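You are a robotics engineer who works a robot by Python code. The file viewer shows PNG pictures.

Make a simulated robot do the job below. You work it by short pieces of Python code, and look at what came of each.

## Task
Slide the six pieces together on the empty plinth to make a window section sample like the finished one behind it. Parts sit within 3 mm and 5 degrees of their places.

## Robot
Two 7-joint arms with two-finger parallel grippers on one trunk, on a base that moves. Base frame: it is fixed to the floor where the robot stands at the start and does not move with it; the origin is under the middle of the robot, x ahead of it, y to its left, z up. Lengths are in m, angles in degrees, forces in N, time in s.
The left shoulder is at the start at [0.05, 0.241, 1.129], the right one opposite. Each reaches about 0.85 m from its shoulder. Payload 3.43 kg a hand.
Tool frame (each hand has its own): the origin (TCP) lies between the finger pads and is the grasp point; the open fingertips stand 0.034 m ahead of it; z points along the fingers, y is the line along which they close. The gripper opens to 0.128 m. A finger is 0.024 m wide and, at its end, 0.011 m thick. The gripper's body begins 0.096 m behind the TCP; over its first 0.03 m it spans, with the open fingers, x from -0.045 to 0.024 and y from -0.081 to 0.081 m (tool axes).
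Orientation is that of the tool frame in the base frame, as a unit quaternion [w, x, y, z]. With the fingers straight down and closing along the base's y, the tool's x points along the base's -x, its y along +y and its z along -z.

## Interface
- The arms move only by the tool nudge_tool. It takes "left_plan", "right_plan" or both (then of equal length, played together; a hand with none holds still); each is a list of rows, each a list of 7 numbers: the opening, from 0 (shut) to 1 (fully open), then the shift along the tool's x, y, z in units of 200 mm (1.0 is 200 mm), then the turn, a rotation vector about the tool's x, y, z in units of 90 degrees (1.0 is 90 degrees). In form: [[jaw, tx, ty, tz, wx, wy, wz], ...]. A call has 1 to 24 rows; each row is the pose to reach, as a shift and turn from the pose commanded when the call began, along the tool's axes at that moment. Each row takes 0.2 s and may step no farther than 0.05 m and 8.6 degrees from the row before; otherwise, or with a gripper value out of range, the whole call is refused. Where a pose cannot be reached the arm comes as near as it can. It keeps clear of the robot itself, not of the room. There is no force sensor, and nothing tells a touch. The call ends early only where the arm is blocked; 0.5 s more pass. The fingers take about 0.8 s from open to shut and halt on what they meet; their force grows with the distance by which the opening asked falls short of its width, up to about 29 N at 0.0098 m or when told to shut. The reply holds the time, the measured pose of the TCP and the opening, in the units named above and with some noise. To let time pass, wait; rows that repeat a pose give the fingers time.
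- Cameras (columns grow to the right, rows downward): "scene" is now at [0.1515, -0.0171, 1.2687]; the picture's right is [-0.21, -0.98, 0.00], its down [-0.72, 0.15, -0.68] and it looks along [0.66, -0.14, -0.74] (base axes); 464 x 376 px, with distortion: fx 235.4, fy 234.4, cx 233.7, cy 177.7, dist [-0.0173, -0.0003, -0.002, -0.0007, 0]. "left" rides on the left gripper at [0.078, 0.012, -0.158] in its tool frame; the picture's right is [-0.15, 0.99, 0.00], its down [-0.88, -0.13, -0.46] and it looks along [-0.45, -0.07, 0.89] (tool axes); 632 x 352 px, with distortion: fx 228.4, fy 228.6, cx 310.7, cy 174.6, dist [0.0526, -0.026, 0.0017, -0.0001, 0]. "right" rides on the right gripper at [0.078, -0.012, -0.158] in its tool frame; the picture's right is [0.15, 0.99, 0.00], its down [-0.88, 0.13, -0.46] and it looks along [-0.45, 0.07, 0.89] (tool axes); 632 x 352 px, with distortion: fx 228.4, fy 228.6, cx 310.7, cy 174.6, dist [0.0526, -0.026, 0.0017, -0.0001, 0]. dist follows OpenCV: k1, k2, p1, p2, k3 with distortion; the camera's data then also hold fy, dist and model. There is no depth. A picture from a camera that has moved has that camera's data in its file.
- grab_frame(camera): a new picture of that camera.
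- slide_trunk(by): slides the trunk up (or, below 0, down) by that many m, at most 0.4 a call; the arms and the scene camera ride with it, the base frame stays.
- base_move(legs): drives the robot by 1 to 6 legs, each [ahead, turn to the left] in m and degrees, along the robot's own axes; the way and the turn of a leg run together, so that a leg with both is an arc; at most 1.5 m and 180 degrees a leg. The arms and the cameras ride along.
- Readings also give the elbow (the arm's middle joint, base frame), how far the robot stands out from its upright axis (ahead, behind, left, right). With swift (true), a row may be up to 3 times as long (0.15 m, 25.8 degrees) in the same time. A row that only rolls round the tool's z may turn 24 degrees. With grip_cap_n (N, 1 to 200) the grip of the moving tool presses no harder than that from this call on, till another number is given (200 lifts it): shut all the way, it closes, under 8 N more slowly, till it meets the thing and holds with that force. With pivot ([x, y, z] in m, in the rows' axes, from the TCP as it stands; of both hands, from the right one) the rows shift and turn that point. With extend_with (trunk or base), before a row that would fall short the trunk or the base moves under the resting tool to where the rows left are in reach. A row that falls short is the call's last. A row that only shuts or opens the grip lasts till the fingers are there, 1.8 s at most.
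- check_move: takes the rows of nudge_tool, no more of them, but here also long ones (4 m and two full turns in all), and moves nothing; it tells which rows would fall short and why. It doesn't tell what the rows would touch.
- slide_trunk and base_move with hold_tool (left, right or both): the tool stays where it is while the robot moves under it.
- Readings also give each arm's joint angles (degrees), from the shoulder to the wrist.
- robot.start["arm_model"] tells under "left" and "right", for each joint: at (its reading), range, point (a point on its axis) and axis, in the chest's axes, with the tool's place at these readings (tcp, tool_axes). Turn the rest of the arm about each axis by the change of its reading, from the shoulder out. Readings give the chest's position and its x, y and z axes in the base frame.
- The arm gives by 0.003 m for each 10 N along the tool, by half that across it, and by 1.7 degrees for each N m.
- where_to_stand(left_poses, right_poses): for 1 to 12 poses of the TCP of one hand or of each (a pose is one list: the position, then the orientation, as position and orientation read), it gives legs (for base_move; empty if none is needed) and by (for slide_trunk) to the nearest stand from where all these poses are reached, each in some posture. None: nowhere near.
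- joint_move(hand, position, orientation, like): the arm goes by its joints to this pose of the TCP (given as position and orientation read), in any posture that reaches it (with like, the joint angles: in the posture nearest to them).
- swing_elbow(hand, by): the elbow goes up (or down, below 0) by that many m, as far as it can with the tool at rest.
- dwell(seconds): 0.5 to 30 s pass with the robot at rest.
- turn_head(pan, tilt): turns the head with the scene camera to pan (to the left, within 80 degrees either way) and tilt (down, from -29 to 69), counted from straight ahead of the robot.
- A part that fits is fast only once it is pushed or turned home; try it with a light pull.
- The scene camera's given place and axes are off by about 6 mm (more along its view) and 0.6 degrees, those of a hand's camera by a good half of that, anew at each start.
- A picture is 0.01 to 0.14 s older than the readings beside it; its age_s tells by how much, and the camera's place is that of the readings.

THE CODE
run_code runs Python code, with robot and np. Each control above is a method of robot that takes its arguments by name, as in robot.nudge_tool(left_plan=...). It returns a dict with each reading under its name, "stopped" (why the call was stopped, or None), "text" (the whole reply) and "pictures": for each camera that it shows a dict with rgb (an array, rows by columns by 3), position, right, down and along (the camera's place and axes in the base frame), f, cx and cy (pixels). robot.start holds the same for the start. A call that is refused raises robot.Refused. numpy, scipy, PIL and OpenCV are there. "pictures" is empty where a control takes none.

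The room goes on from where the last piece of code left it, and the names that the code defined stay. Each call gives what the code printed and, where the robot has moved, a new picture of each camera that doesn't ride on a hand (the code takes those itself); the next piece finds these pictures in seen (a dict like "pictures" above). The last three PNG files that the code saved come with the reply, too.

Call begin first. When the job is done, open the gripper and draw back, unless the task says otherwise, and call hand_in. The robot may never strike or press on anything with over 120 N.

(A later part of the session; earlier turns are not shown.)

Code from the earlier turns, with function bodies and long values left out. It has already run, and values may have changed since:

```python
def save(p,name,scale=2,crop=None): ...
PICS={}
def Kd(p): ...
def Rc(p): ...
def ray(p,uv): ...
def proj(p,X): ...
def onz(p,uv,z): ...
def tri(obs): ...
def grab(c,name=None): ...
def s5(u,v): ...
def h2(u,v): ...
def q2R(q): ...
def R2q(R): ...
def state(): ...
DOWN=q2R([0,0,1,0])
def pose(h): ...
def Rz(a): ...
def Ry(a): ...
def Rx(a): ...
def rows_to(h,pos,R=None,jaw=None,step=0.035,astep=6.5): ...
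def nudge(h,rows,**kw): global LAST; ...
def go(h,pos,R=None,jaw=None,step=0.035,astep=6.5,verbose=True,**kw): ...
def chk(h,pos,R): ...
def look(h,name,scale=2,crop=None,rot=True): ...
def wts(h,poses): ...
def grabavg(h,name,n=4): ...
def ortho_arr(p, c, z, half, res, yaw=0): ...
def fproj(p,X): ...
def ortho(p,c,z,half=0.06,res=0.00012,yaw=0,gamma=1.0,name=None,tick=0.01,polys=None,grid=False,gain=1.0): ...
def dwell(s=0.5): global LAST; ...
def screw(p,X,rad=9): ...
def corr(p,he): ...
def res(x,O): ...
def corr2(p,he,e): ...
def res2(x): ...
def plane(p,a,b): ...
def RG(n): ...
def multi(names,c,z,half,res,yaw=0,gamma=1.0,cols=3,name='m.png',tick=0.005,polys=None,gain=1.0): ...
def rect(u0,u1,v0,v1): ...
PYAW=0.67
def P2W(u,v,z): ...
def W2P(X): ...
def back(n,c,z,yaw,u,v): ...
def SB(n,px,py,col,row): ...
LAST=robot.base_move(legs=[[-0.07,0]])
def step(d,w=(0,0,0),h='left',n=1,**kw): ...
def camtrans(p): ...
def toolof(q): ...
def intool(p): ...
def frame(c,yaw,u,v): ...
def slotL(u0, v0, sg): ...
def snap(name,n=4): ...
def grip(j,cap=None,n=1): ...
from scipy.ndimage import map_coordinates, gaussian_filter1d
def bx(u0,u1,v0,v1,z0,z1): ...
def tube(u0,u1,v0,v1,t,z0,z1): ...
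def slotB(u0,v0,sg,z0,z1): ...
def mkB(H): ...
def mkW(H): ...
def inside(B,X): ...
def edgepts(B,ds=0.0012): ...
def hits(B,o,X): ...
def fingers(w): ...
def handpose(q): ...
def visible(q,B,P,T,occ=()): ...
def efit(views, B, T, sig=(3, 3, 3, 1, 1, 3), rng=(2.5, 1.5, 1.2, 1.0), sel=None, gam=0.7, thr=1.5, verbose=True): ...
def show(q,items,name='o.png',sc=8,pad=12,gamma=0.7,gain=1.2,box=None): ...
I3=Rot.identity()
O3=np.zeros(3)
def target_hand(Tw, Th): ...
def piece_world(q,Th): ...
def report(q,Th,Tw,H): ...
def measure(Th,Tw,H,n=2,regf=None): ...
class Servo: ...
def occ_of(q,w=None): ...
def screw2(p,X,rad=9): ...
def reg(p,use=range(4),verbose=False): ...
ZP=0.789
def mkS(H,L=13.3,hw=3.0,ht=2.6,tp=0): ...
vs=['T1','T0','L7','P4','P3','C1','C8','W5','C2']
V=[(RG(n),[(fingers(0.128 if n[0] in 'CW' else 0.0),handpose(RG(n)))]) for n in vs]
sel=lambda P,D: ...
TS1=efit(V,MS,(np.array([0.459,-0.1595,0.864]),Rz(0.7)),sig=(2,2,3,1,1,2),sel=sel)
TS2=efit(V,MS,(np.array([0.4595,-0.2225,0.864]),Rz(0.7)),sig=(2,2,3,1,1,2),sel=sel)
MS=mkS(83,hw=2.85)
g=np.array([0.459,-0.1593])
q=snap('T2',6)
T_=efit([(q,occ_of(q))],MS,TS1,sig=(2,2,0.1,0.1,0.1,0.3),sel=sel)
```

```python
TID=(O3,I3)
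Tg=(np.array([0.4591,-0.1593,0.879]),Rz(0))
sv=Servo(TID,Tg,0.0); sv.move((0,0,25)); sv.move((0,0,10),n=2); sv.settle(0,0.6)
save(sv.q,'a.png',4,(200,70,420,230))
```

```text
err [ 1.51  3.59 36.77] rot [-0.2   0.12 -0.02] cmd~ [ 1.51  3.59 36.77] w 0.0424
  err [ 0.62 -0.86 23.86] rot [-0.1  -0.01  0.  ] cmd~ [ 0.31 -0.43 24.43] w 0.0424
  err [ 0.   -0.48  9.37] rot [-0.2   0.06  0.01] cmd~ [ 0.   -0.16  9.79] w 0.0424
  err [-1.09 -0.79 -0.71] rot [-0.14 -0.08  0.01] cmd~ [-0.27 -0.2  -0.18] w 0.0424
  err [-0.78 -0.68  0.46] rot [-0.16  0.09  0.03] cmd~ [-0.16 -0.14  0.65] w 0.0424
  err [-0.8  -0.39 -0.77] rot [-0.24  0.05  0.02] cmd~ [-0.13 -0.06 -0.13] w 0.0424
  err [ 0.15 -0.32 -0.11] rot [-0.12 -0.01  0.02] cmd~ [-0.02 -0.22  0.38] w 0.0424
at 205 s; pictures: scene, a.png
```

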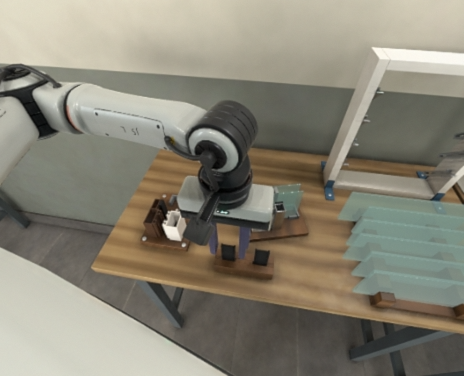

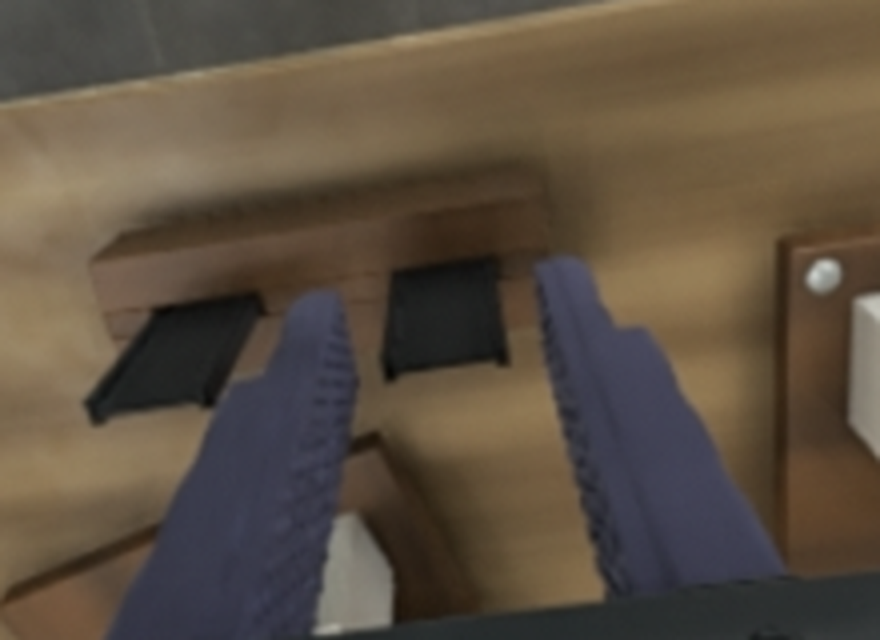

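```python
grip(0,15); dwell(1.0); print(LAST['left_width'])
q=snap('T3',6); t,RH=handpose(q)
T_=efit([(q,occ_of(q))],MS,TS1,sig=(2,2,0.1,0.3,0.3,0.5),sel=sel)
TS_h=(RH.inv().apply(T_[0]-t),RH.inv()*T_[1]); print('in hand',TS_h[0]*1000,TS_h[1].as_euler('xyz',degrees=True))
step((0,0,12),n=4); step((0,0,14),n=4); step((0,0,25),n=3); dwell()
q=snap('T4',8); save(q,'a.png',2); print(LAST['left_width'])
occH=[(fingers(0.0266),(O3,I3))]
show(intool(q),[(MS,TS_h,occH)],name='b.png',sc=14,gamma=0.5)
```

```text
width 0.0263 [0.4593, -0.1599, 0.8798]
0.0262
reg [0, 1] [ 0.25  0.47 -0.17] [ 0.02 -0.04  0.  ] res px [-0.03 -0.    0.05  0.  ]
fit t [ 458.83 -158.98  863.64] rot [-0.31  0.15 -0.43] n 146 med 0.12
in hand [ -0.3917   0.7213 -15.3013] [-0.193   0.1525 -0.4536]
reg [0, 1, 2, 3] [-0.02 -0.15 -0.39] [-0.04  0.02 -0.03] res px [-0.04  0.01  0.02  0.    0.04  0.04 -0.02 -0.06]
0.0262
at 212 s; pictures: scene, a.png, b.png
```

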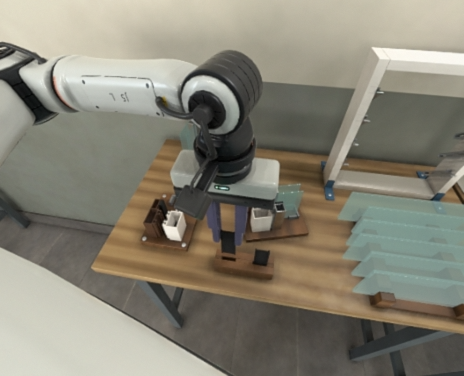

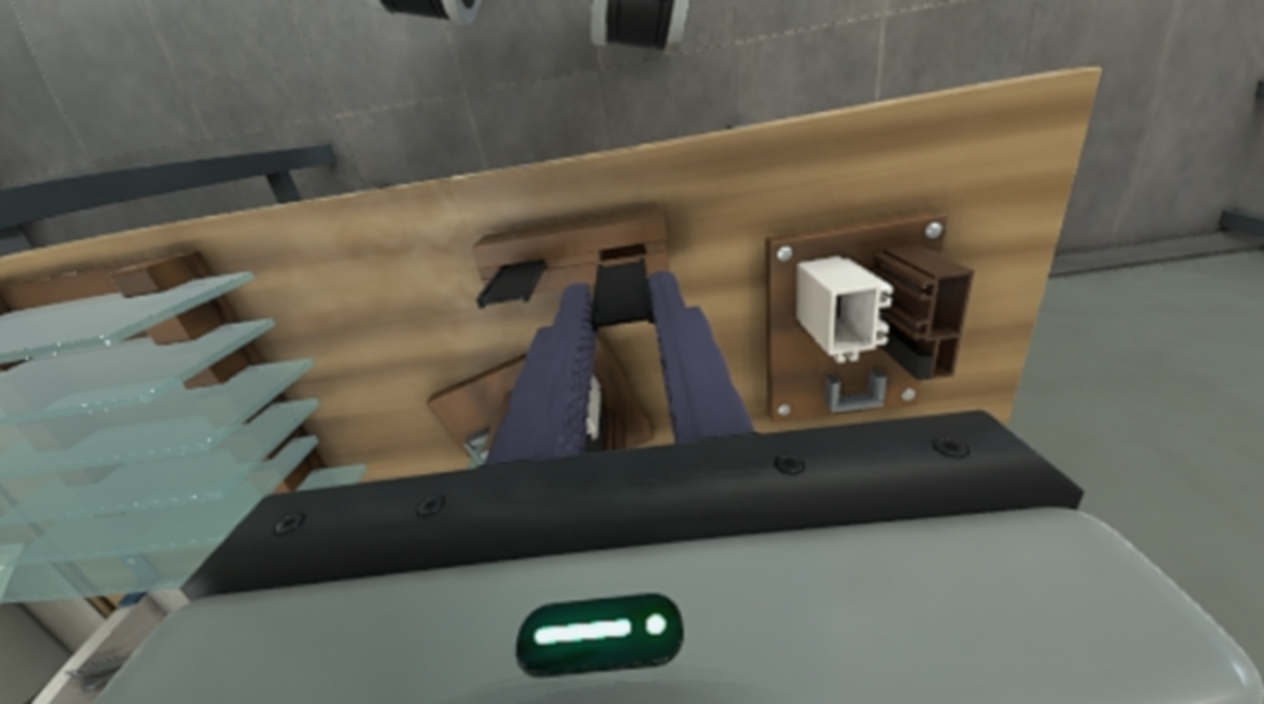

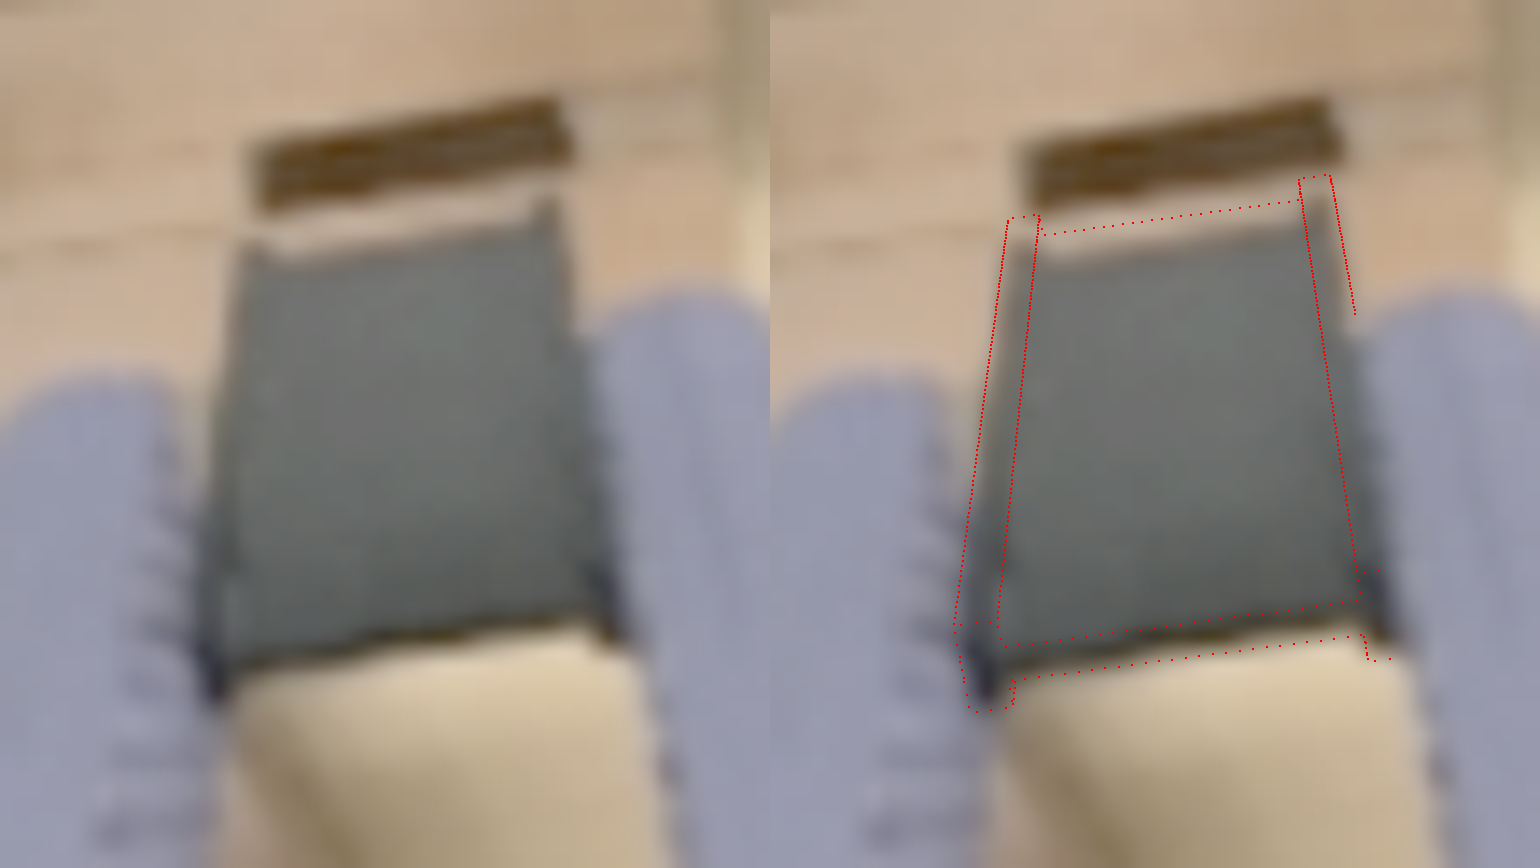

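```python
r=go('left',[0.47,-0.12,1.0],DOWN,step=0.025)
print(seen['scene']['position'])
for z in (1.1,1.15,1.2): chk('left',[0.46,-0.10,z],Rz(110)*DOWN)
```

```text
left at [ 0.4694 -0.119   1.0013] err mm [-0.6  1.   1.3] ang [-0.23  0.    0.  ] w 0.0262 t 213.0
[ 0.2584 -0.2041  1.2712]
every row is in reach
every row is in reach
every row is in reach
at 213 s; pictures: scene
```

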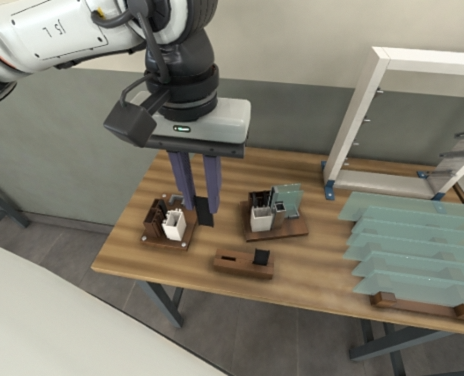

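```python
r=go('left',[0.46,-0.10,1.2],Rz(116)*DOWN)
LAST=robot.turn_head(pan=42,tilt=28); dwell()
ps=grabavg('scene','SA',8) if False else None
def grabscene(name,n=8):
    ps=[grab('scene') for i in range(n)]; p=dict(ps[-1]); p['rgb']=np.mean([q['rgb'].astype(float) for q in ps],0).round().astype(np.uint8); p['tcp']=pose('left'); PICS[name]=p; return p
p=grabscene('SA'); t,R=p['tcp']; RH=R*DOWN.inv()
F=np.array([bx(-.012,.012,s*.0133,s*.0245,-.034,.005) for s in (1,-1)])
show(p,[(MS,(t+RH.apply(TS_h[0]),RH*TS_h[1]),()),(F,(t,RH),())],name='a.png',sc=9,gamma=0.6,pad=20); print(LAST['left_joint angles'])
```

```text
left at [ 0.461  -0.1022  1.2004] err mm [ 1.  -2.2  0.4] ang [ 0.26 -0.02 -0.17] w 0.0262 t 217.1
[143.8, 42.7, -96.1, 103.6, -43.1, 109.4, 17.8]
at 219 s; pictures: scene, a.png
```

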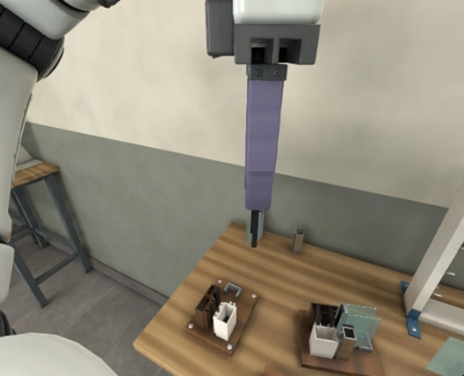

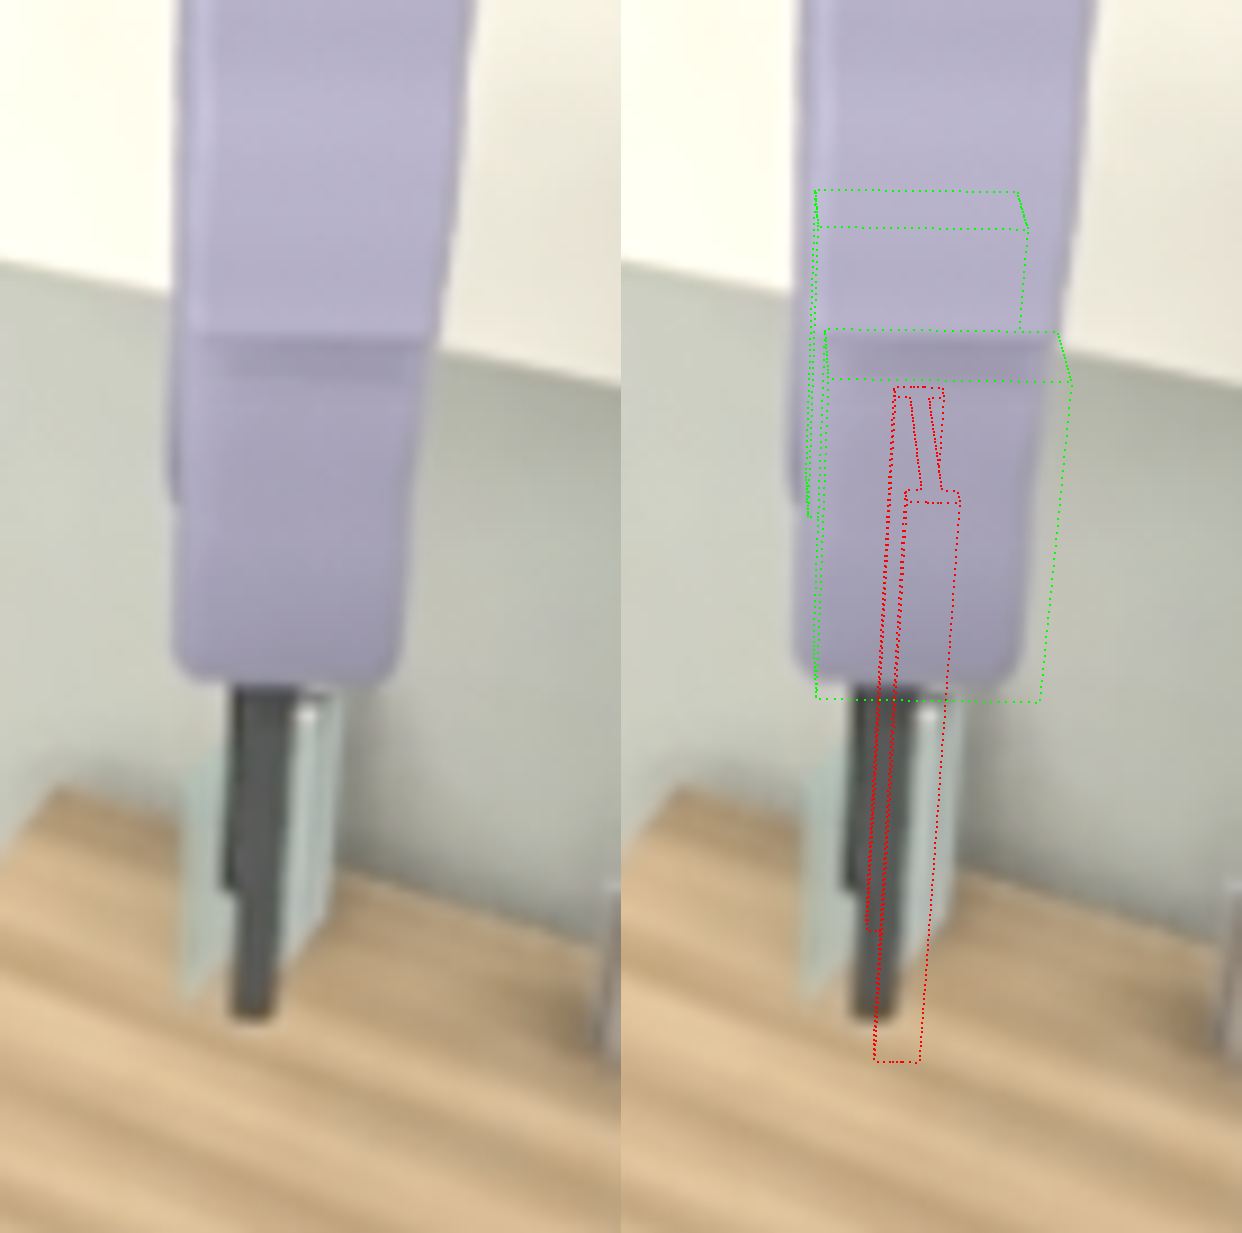

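```python
r=go('left',[0.46,-0.10,1.2],Rz(45)*DOWN); dwell()
p2=grabscene('SB')
def fixcam(p):  # register the head camera on the held fingers (translation only)
    t,R=p['tcp']; RH=R*DOWN.inv(); q=dict(p); q['position']=RH.inv().apply(p['position']-t); q['right'],q['down'],q['along']=(RH.inv().as_matrix()@Rc(p)).T; return q
sa,sb=fixcam(PICS['SA']),fixcam(PICS['SB'])
MS=mkS(80,hw=2.85)
a=show(sb,[(MS,TS_h,()),(F,(O3,I3),())],name='a.png',sc=10,gamma=0.6,pad=12)
ql=intool(grabavg('left','T5',8))
for H in (78,80,82):
    T_=efit([(ql,occH)],mkS(H,hw=2.85),TS_h,sig=(0.7,0.7,0.4,0.5,2,1)); print(H,(T_[0]+T_[1].apply([0,0,-H/1000]))*1000)
T_=efit([(ql,occH)],MS,TS_h,sig=(0.7,0.7,0.4,0.5,2,1))
show(ql,[(MS,T_,occH)],name='b.png',sc=14,gamma=0.5)
```

```text
left at [ 0.4595 -0.0995  1.201 ] err mm [-0.5  0.5  1. ] ang [-0.11 -0.04  0.18] w 0.0262 t 221.3
fit t [-4.89  2.39 -5.12] rot [-0.44 -0.98 -0.39] n 238 med 0.16
78 [ -3.5513   1.7741 -83.1075]
fit t [-4.86  2.42 -5.17] rot [-0.67 -1.41 -0.42] n 235 med 0.15
80 [ -2.9023   1.4653 -85.1387]
fit t [-4.45  2.35 -6.12] rot [-0.87 -1.74 -0.45] n 229 med 0.15
82 [ -1.9744   1.0907 -88.0716]
fit t [-4.86  2.42 -5.17] rot [-0.67 -1.41 -0.42] n 235 med 0.15
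at 222 s; pictures: scene, a.png, b.png
```

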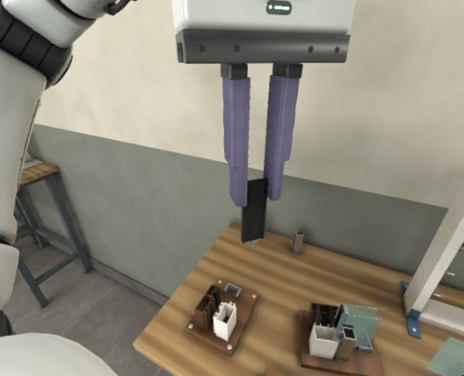

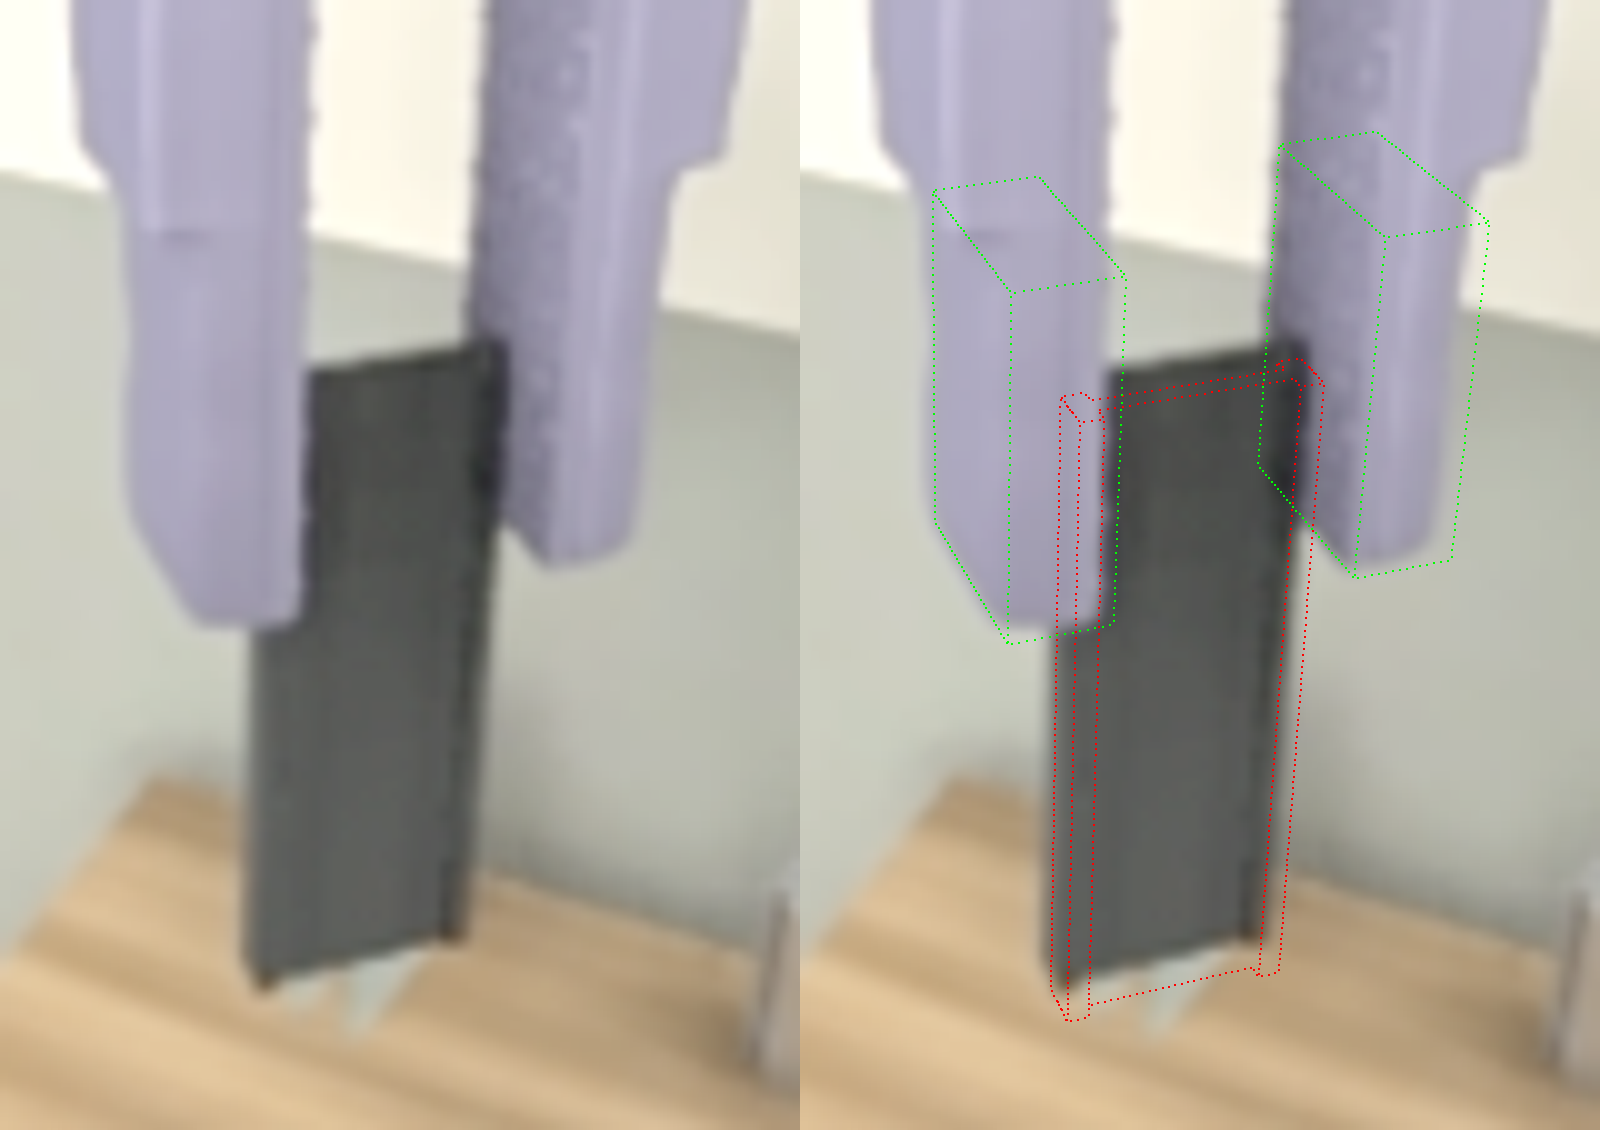

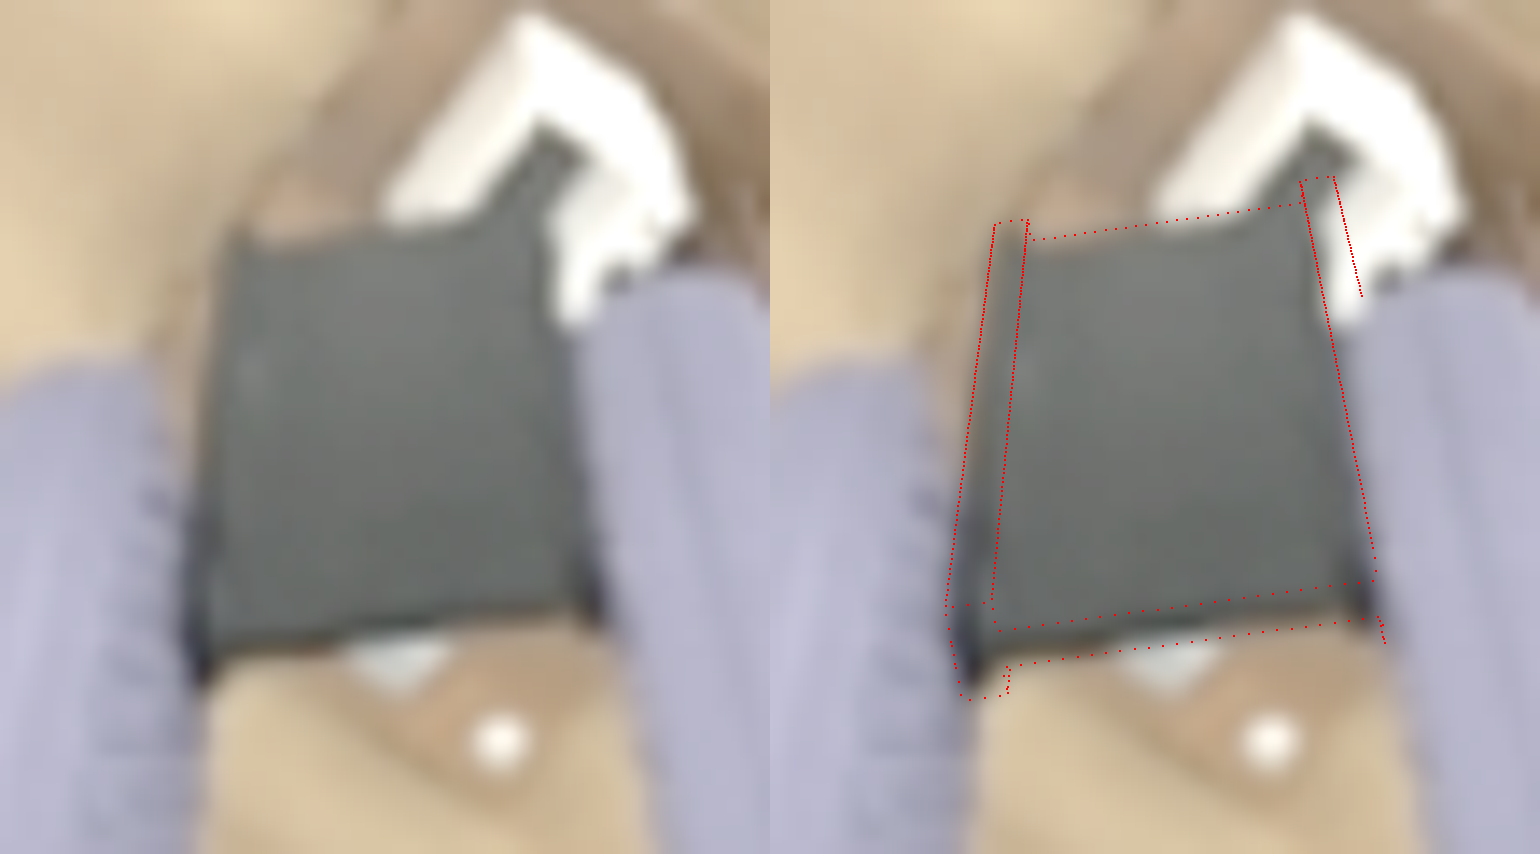

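```python
LAST=robot.turn_head(pan=38,tilt=47)
r=go('left',[0.55,-0.09,1.0],Rz(PYAW)*DOWN)
r=go('left',[0.60,-0.10,0.96],Rz(PYAW)*DOWN); dwell()
ql=intool(grabavg('left','T6',10))
T0_=(np.array([-0.0008,0.0005,-0.0135]),Rz(-0.4))
TS_h=efit([(ql,occH)],MS,T0_,sig=(0.3,0.3,0.01,0.2,1,0.5)); print((TS_h[0]+TS_h[1].apply([0,0,-0.08]))*1000)
show(ql,[(MS,TS_h,occH)],name='b.png',sc=14,gamma=0.5)
```

```text
left at [ 0.5534 -0.0921  1.0006] err mm [ 3.4 -2.1  0.6] ang [-0.11 -0.23 -0.21] w 0.0262 t 224.9
left at [ 0.5965 -0.1006  0.9584] err mm [-3.5 -0.6 -1.6] ang [-0.    0.34  0.02] w 0.0262 t 225.7
fit t [ -1.16   0.92 -13.5 ] rot [-0.32 -0.56 -0.24] n 209 med 0.15
[ -0.3777   0.4731 -93.4952]
at 226 s; pictures: scene, b.png
```

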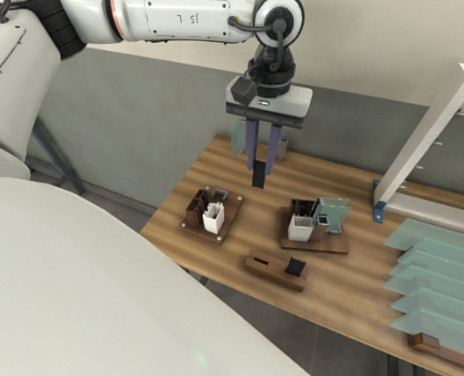

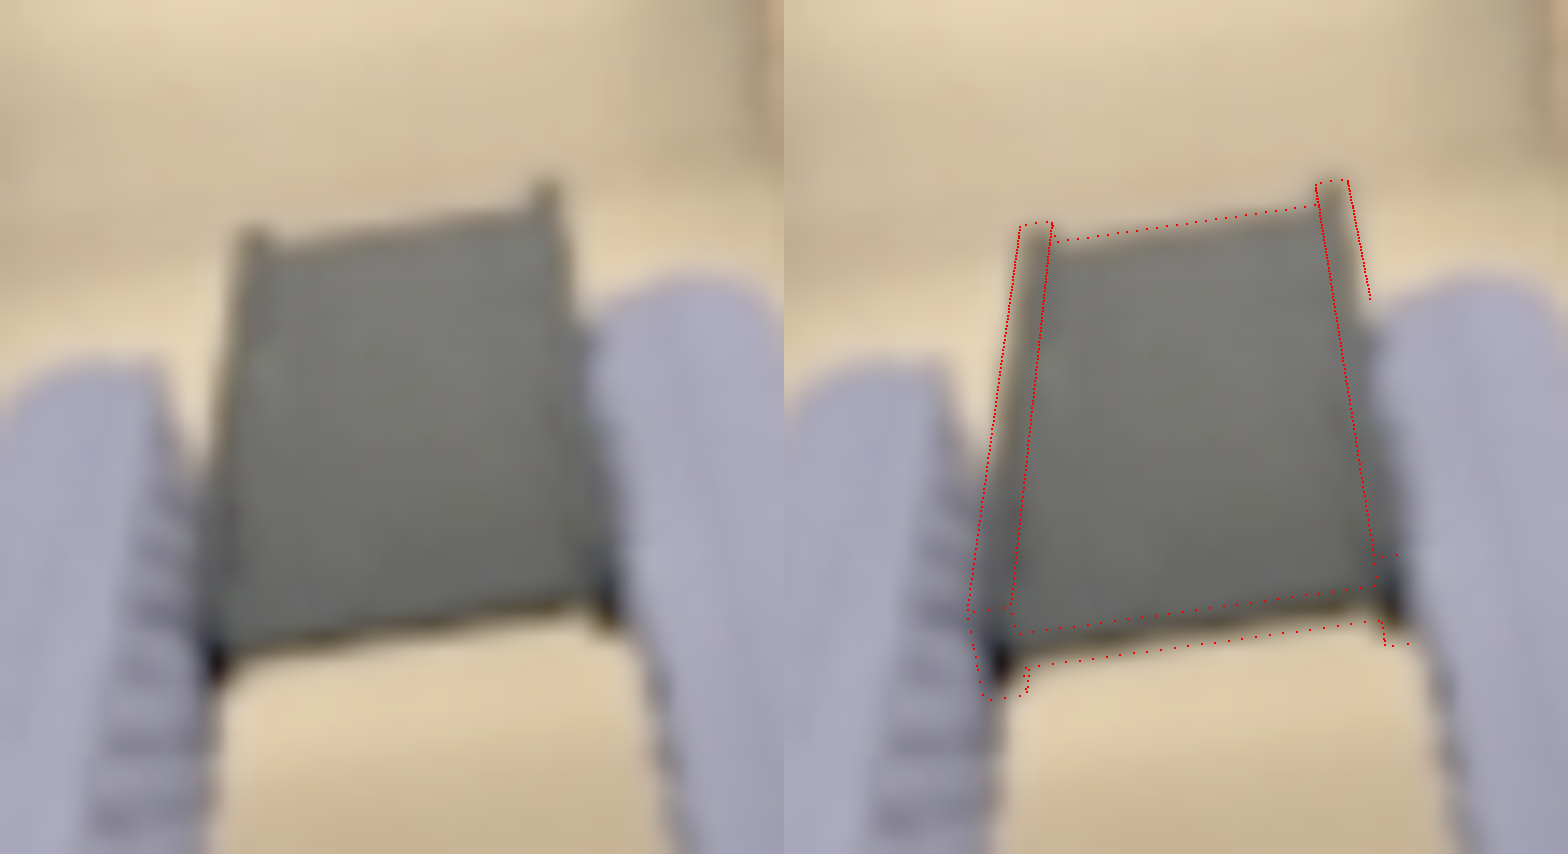

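```python
def mkB(H): return np.array(tube(-20,20,-10,10,2,-H,0)+tube(18,46.4,-4,10,2,-H,0)+[bx(31.0,46.4,-10.4,-4,-H,0)]+slotB(12.1,-10,-1,-H,0)+slotB(-12.1,-10,-1,-H,0))/1000
def mkW(H): return np.array(tube(-20,20,-13,13,2,-H,0)+slotB(12.1,13,1,-H,0)+slotB(-12.1,13,1,-H,0)+[bx(20,26.3,-1.6+s*3.6,-1.6+s*5.5,-H,0) for s in (1,-1)]+[bx(24.3,26.3,-1.6+s*1.8,-1.6+s*3.6,-H,0) for s in (1,-1)])/1000
MB=mkB(56);MW=mkW(56)
TWw=(P2W(-34.15,-24.0,0.8455),Rz(PYAW+0.35)); TBw=(P2W(-34.6,27.1,0.8453),Rz(PYAW-0.3))
TwS=(P2W(-22.3,3.05,ZP+0.080),Rz(PYAW+0.8))
P,R=target_hand(TwS,TS_h); print(P)
r=go('left',P+[0,0,0.085],R)
r=go('left',P+[0,0,0.070],R); dwell()
sv=Servo(TS_h,TwS,0.080)
sv.move((0,0,66),w=-sv.r); sv.move((0,0,63)); sv.move((0,0,61.5))
def view(q,Th,B,name='o.png',sc=9,box=(265,105,360,190),others=None,gamma=0.6):
    Tp=piece_world(q,Th); occ=occ_of(q); others=others or [(MW,TWw),(MB,TBw)]
    items=[(B,Tp,occ+others)]+[(b,t,occ+[(B,Tp)]+[o for o in others if o[0] is not b]) for b,t in others]
    show(q,items,name=name,sc=sc,gamma=gamma,gain=1.1,box=box)
q=snap('T7',8); view(q,TS_h,MS)
```

```text
[ 0.5205 -0.0068  0.8825]
left at [ 0.5214 -0.0045  0.966 ] err mm [ 0.9  2.3 -1.5] ang [0.14 0.01 0.01] w 0.0262 t 227.4
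left at [ 0.5211 -0.0062  0.9527] err mm [0.6 0.6 0.2] ang [0.14 0.24 0.13] w 0.0262 t 227.9
  err [-0.83  0.11 70.57] rot [0.31 0.06 0.02] cmd~ [-0.83  0.11 70.57] w 0.0262
  err [ 0.69 -1.03 66.57] rot [-0.16 -0.04 -0.07] cmd~ [ 0.34 -0.52 66.29] w 0.0262
  err [ 0.67 -1.02 63.51] rot [-0.17 -0.07 -0.05] cmd~ [ 0.22 -0.34 63.17] w 0.0262
  err [-0.73 -0.18 61.95] rot [-0.36 -0.09 -0.02] cmd~ [-0.18 -0.05 61.61] w 0.0262
reg [0, 1] [-0.01  0.03 -0.19] [ 0.02  0.01 -0.04] res px [-0.02  0.02  0.02 -0.02]
at 232 s; pictures: scene, o.png
```

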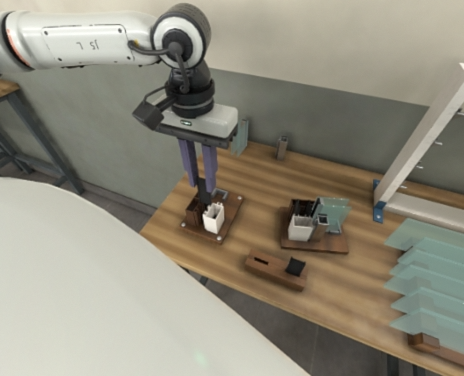

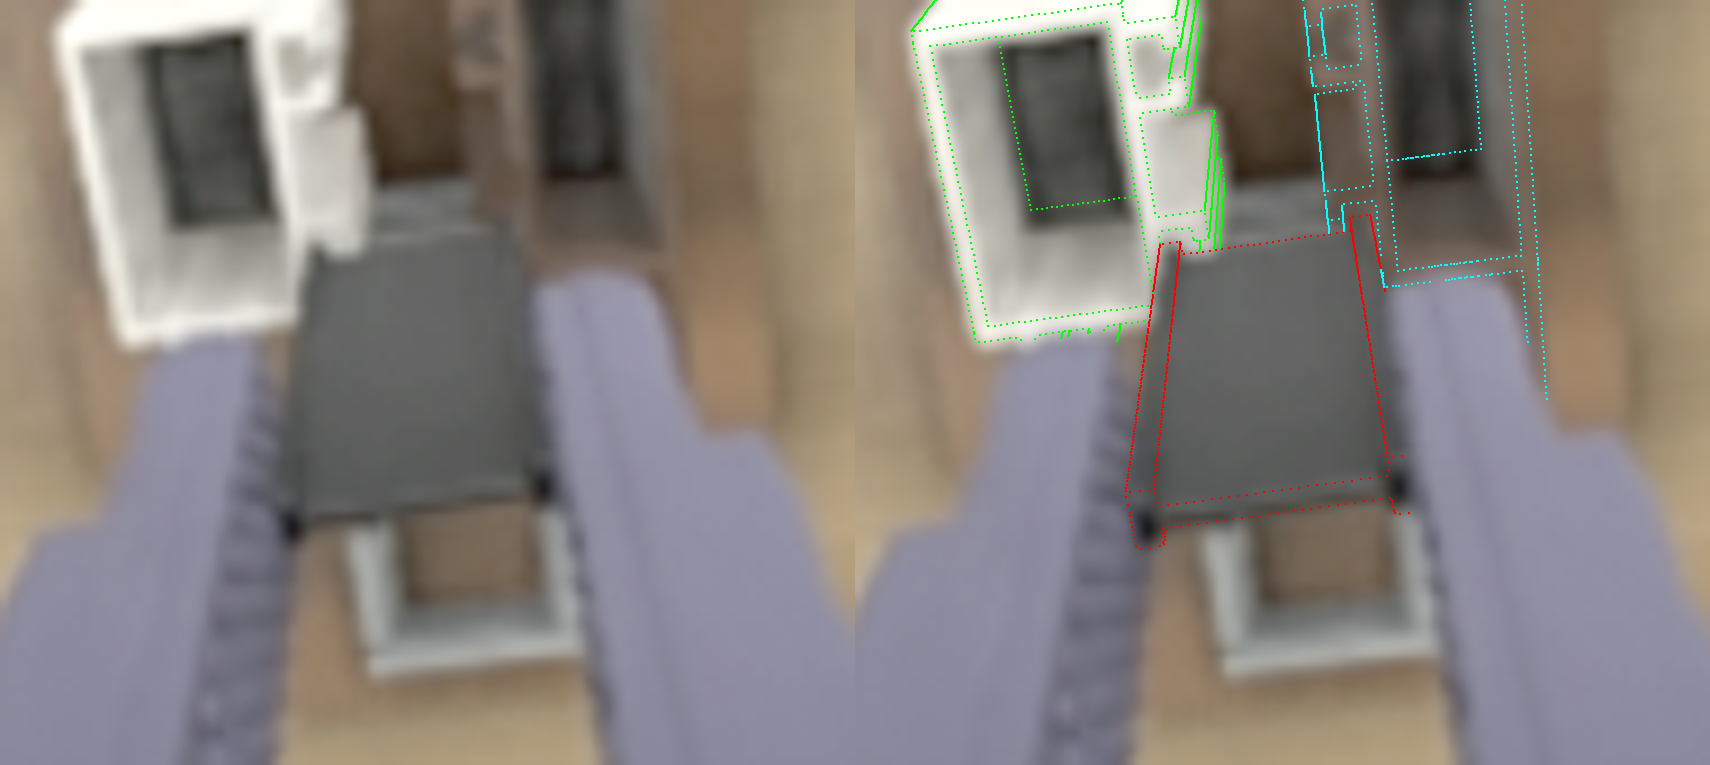

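```python
ok=sv.settle(59.3,0.4,tries=14); print(ok)
if ok:
    sv.move((0,0,50),learn=False,n=4)
    q=snap('T8',8); view(q,TS_h,MS)
```

```text
err [-1.12  0.67 59.4 ] rot [-0.31 -0.13 -0.06] cmd~ [-0.22  0.13 59.32] w 0.0262
  err [-0.1   1.07 61.03] rot [-0.3  -0.02 -0.05] cmd~ [-0.02  0.18 60.17] w 0.0262
  err [-0.23  0.89 59.98] rot [-0.24 -0.14 -0.05] cmd~ [-0.01  0.05 59.54] w 0.0262
  err [-0.08  0.99 60.97] rot [-0.27 -0.04 -0.05] cmd~ [-0.11  0.25 60.23] w 0.0262
  err [-0.18  1.03 59.7 ] rot [-0.4  -0.15 -0.09] cmd~ [-0.2   0.38 59.44] w 0.0262
  err [ 0.07 -0.39 59.59] rot [-0.28 -0.19 -0.05] cmd~ [ 0.01  0.12 60.01] w 0.0262
True
  err [-0.15  0.13 49.68] rot [-0.34 -0.04 -0.03] cmd~ [ 0.  0. 50.] w 0.0262
reg [0, 1] [-0.11  0.18 -0.21] [ 0.05  0.03 -0.01] res px [-0.02  0.    0.02 -0.01]
at 239 s; pictures: scene, o.png
```

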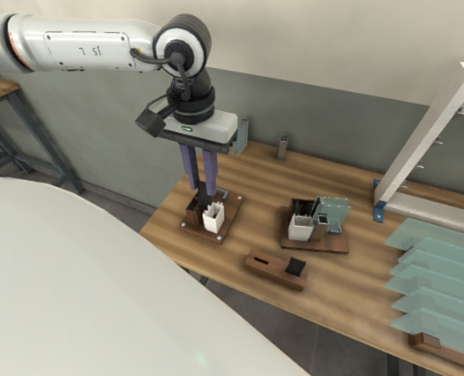

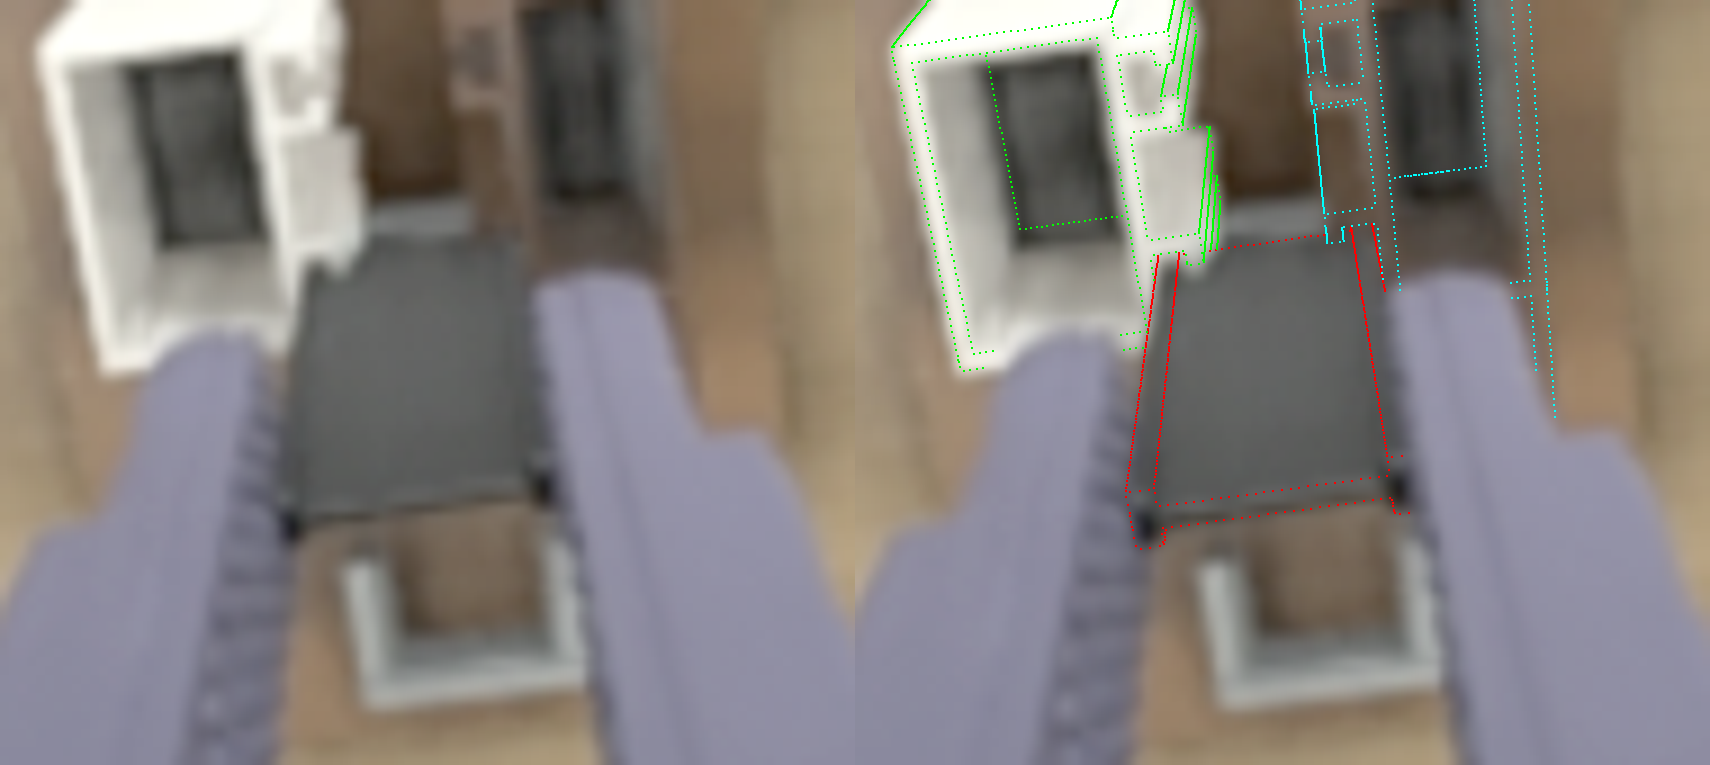

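```python
def topedge(q):
    # row of the strongest edge near the strip's top in the hand picture
    g=q['rgb'][152:172,303:319].astype(float).mean(2); out=[]
    from scipy.ndimage import shift as sh
    prof=np.mean([sh(g[:,i],0.11*(i-8),order=1,mode='nearest') for i in range(16)],0)
    d=np.abs(np.gradient(gaussian_filter1d(prof,0.6))); i=d[1:-1].argmax()+1
    return round(152+i+0.5*(d[i-1]-d[i+1])/(d[i-1]-2*d[i]+d[i+1]),2)
print(topedge(PICS['T6']),topedge(PICS['T7']),topedge(PICS['T8']))
for z in (40,30,20,10):
    sv.move((0,0,z),learn=False,n=3); te=topedge(sv.q); print('   top edge',te)
    if abs(sv.e[2]-z)>3 or abs(te-topedge(PICS['T8']))>2.5: break
q=snap('T9',8); view(q,TS_h,MS,box=(255,115,365,200),sc=8)
```

```text
161.53 162.48 162.06
  err [ 0.01 -0.34 40.11] rot [-0.42  0.02 -0.03] cmd~ [ 0.  0. 40.] w 0.0262
   top edge 162.0
  err [ 0.1  -0.12 30.43] rot [-0.37 -0.09 -0.06] cmd~ [ 0.  0. 30.] w 0.0262
   top edge 161.95
  err [ 0.01 -0.71 20.43] rot [-0.17 -0.16 -0.07] cmd~ [ 0.  0. 20.] w 0.0262
   top edge 161.98
  err [-0.17 -0.52 10.48] rot [-0.37 -0.17 -0.04] cmd~ [ 0.  0. 10.] w 0.0262
   top edge 162.0
reg [0, 1] [ 0.54  0.05 -0.1 ] [ 0.03 -0.11 -0.12] res px [-0.01  0.06  0.01 -0.04]
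at 245 s; pictures: scene, o.png
```

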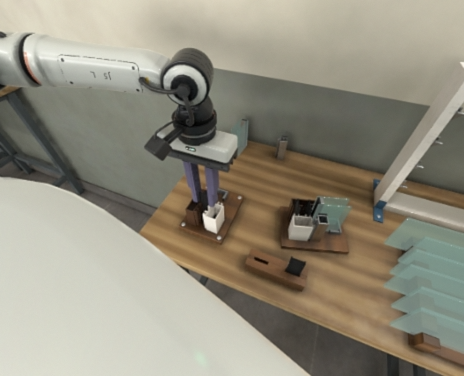

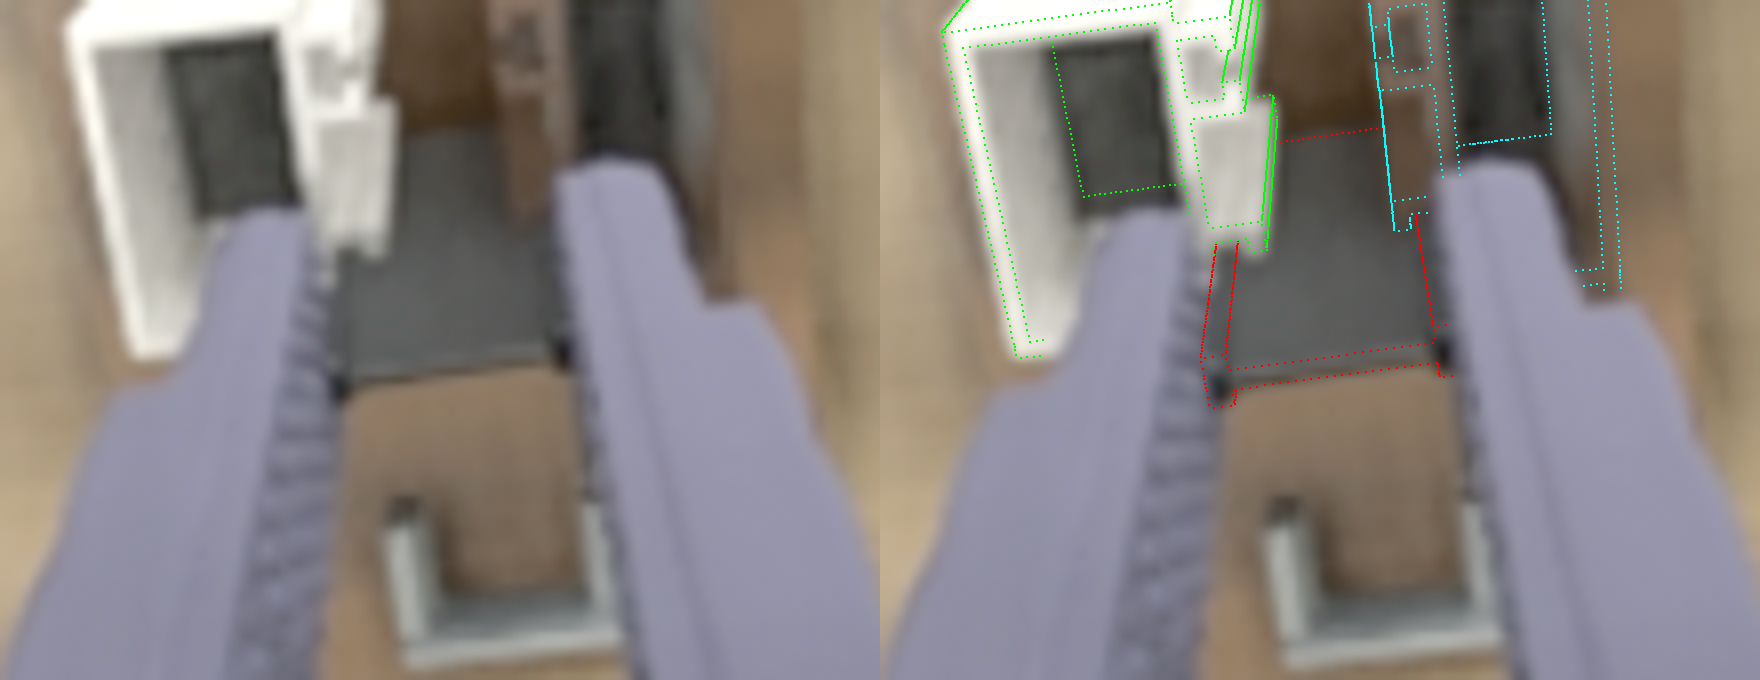

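```python
for z in (3,-0.7):
    sv.move((0,0,z),learn=False,n=2); print('   top edge',topedge(sv.q))
grip(0.33); dwell()
q=snap('T10',6); print(topedge(q))
step((0,0,40),n=4); dwell()
q=snap('T11',6); view(q,(np.array([0,0,1.]),I3),MS,box=(255,90,365,180),sc=8,others=[(MW,TWw),(MB,TBw),(MS,TwS)])
```

```text
err [-0.13 -0.42  4.96] rot [-0.24 -0.06 -0.06] cmd~ [0. 0. 3.] w 0.0262
   top edge 161.99
  err [ 0.71 -0.41  4.57] rot [-0.25 -0.14 -0.05] cmd~ [ 0.   0.  -0.7] w 0.0263
   top edge 162.24
width 0.0421 [0.5197, -0.007, 0.8824]
reg [0, 1] [0.22 0.74 0.06] [ 0.15 -0.05  0.02] res px [0.02 0.   0.01 0.  ]
163.22
reg [0, 1] [-0.16  0.18 -0.93] [ 0.06  0.06 -0.06] res px [-0.08  0.03  0.09 -0.05]
at 250 s; pictures: scene, o.png
```

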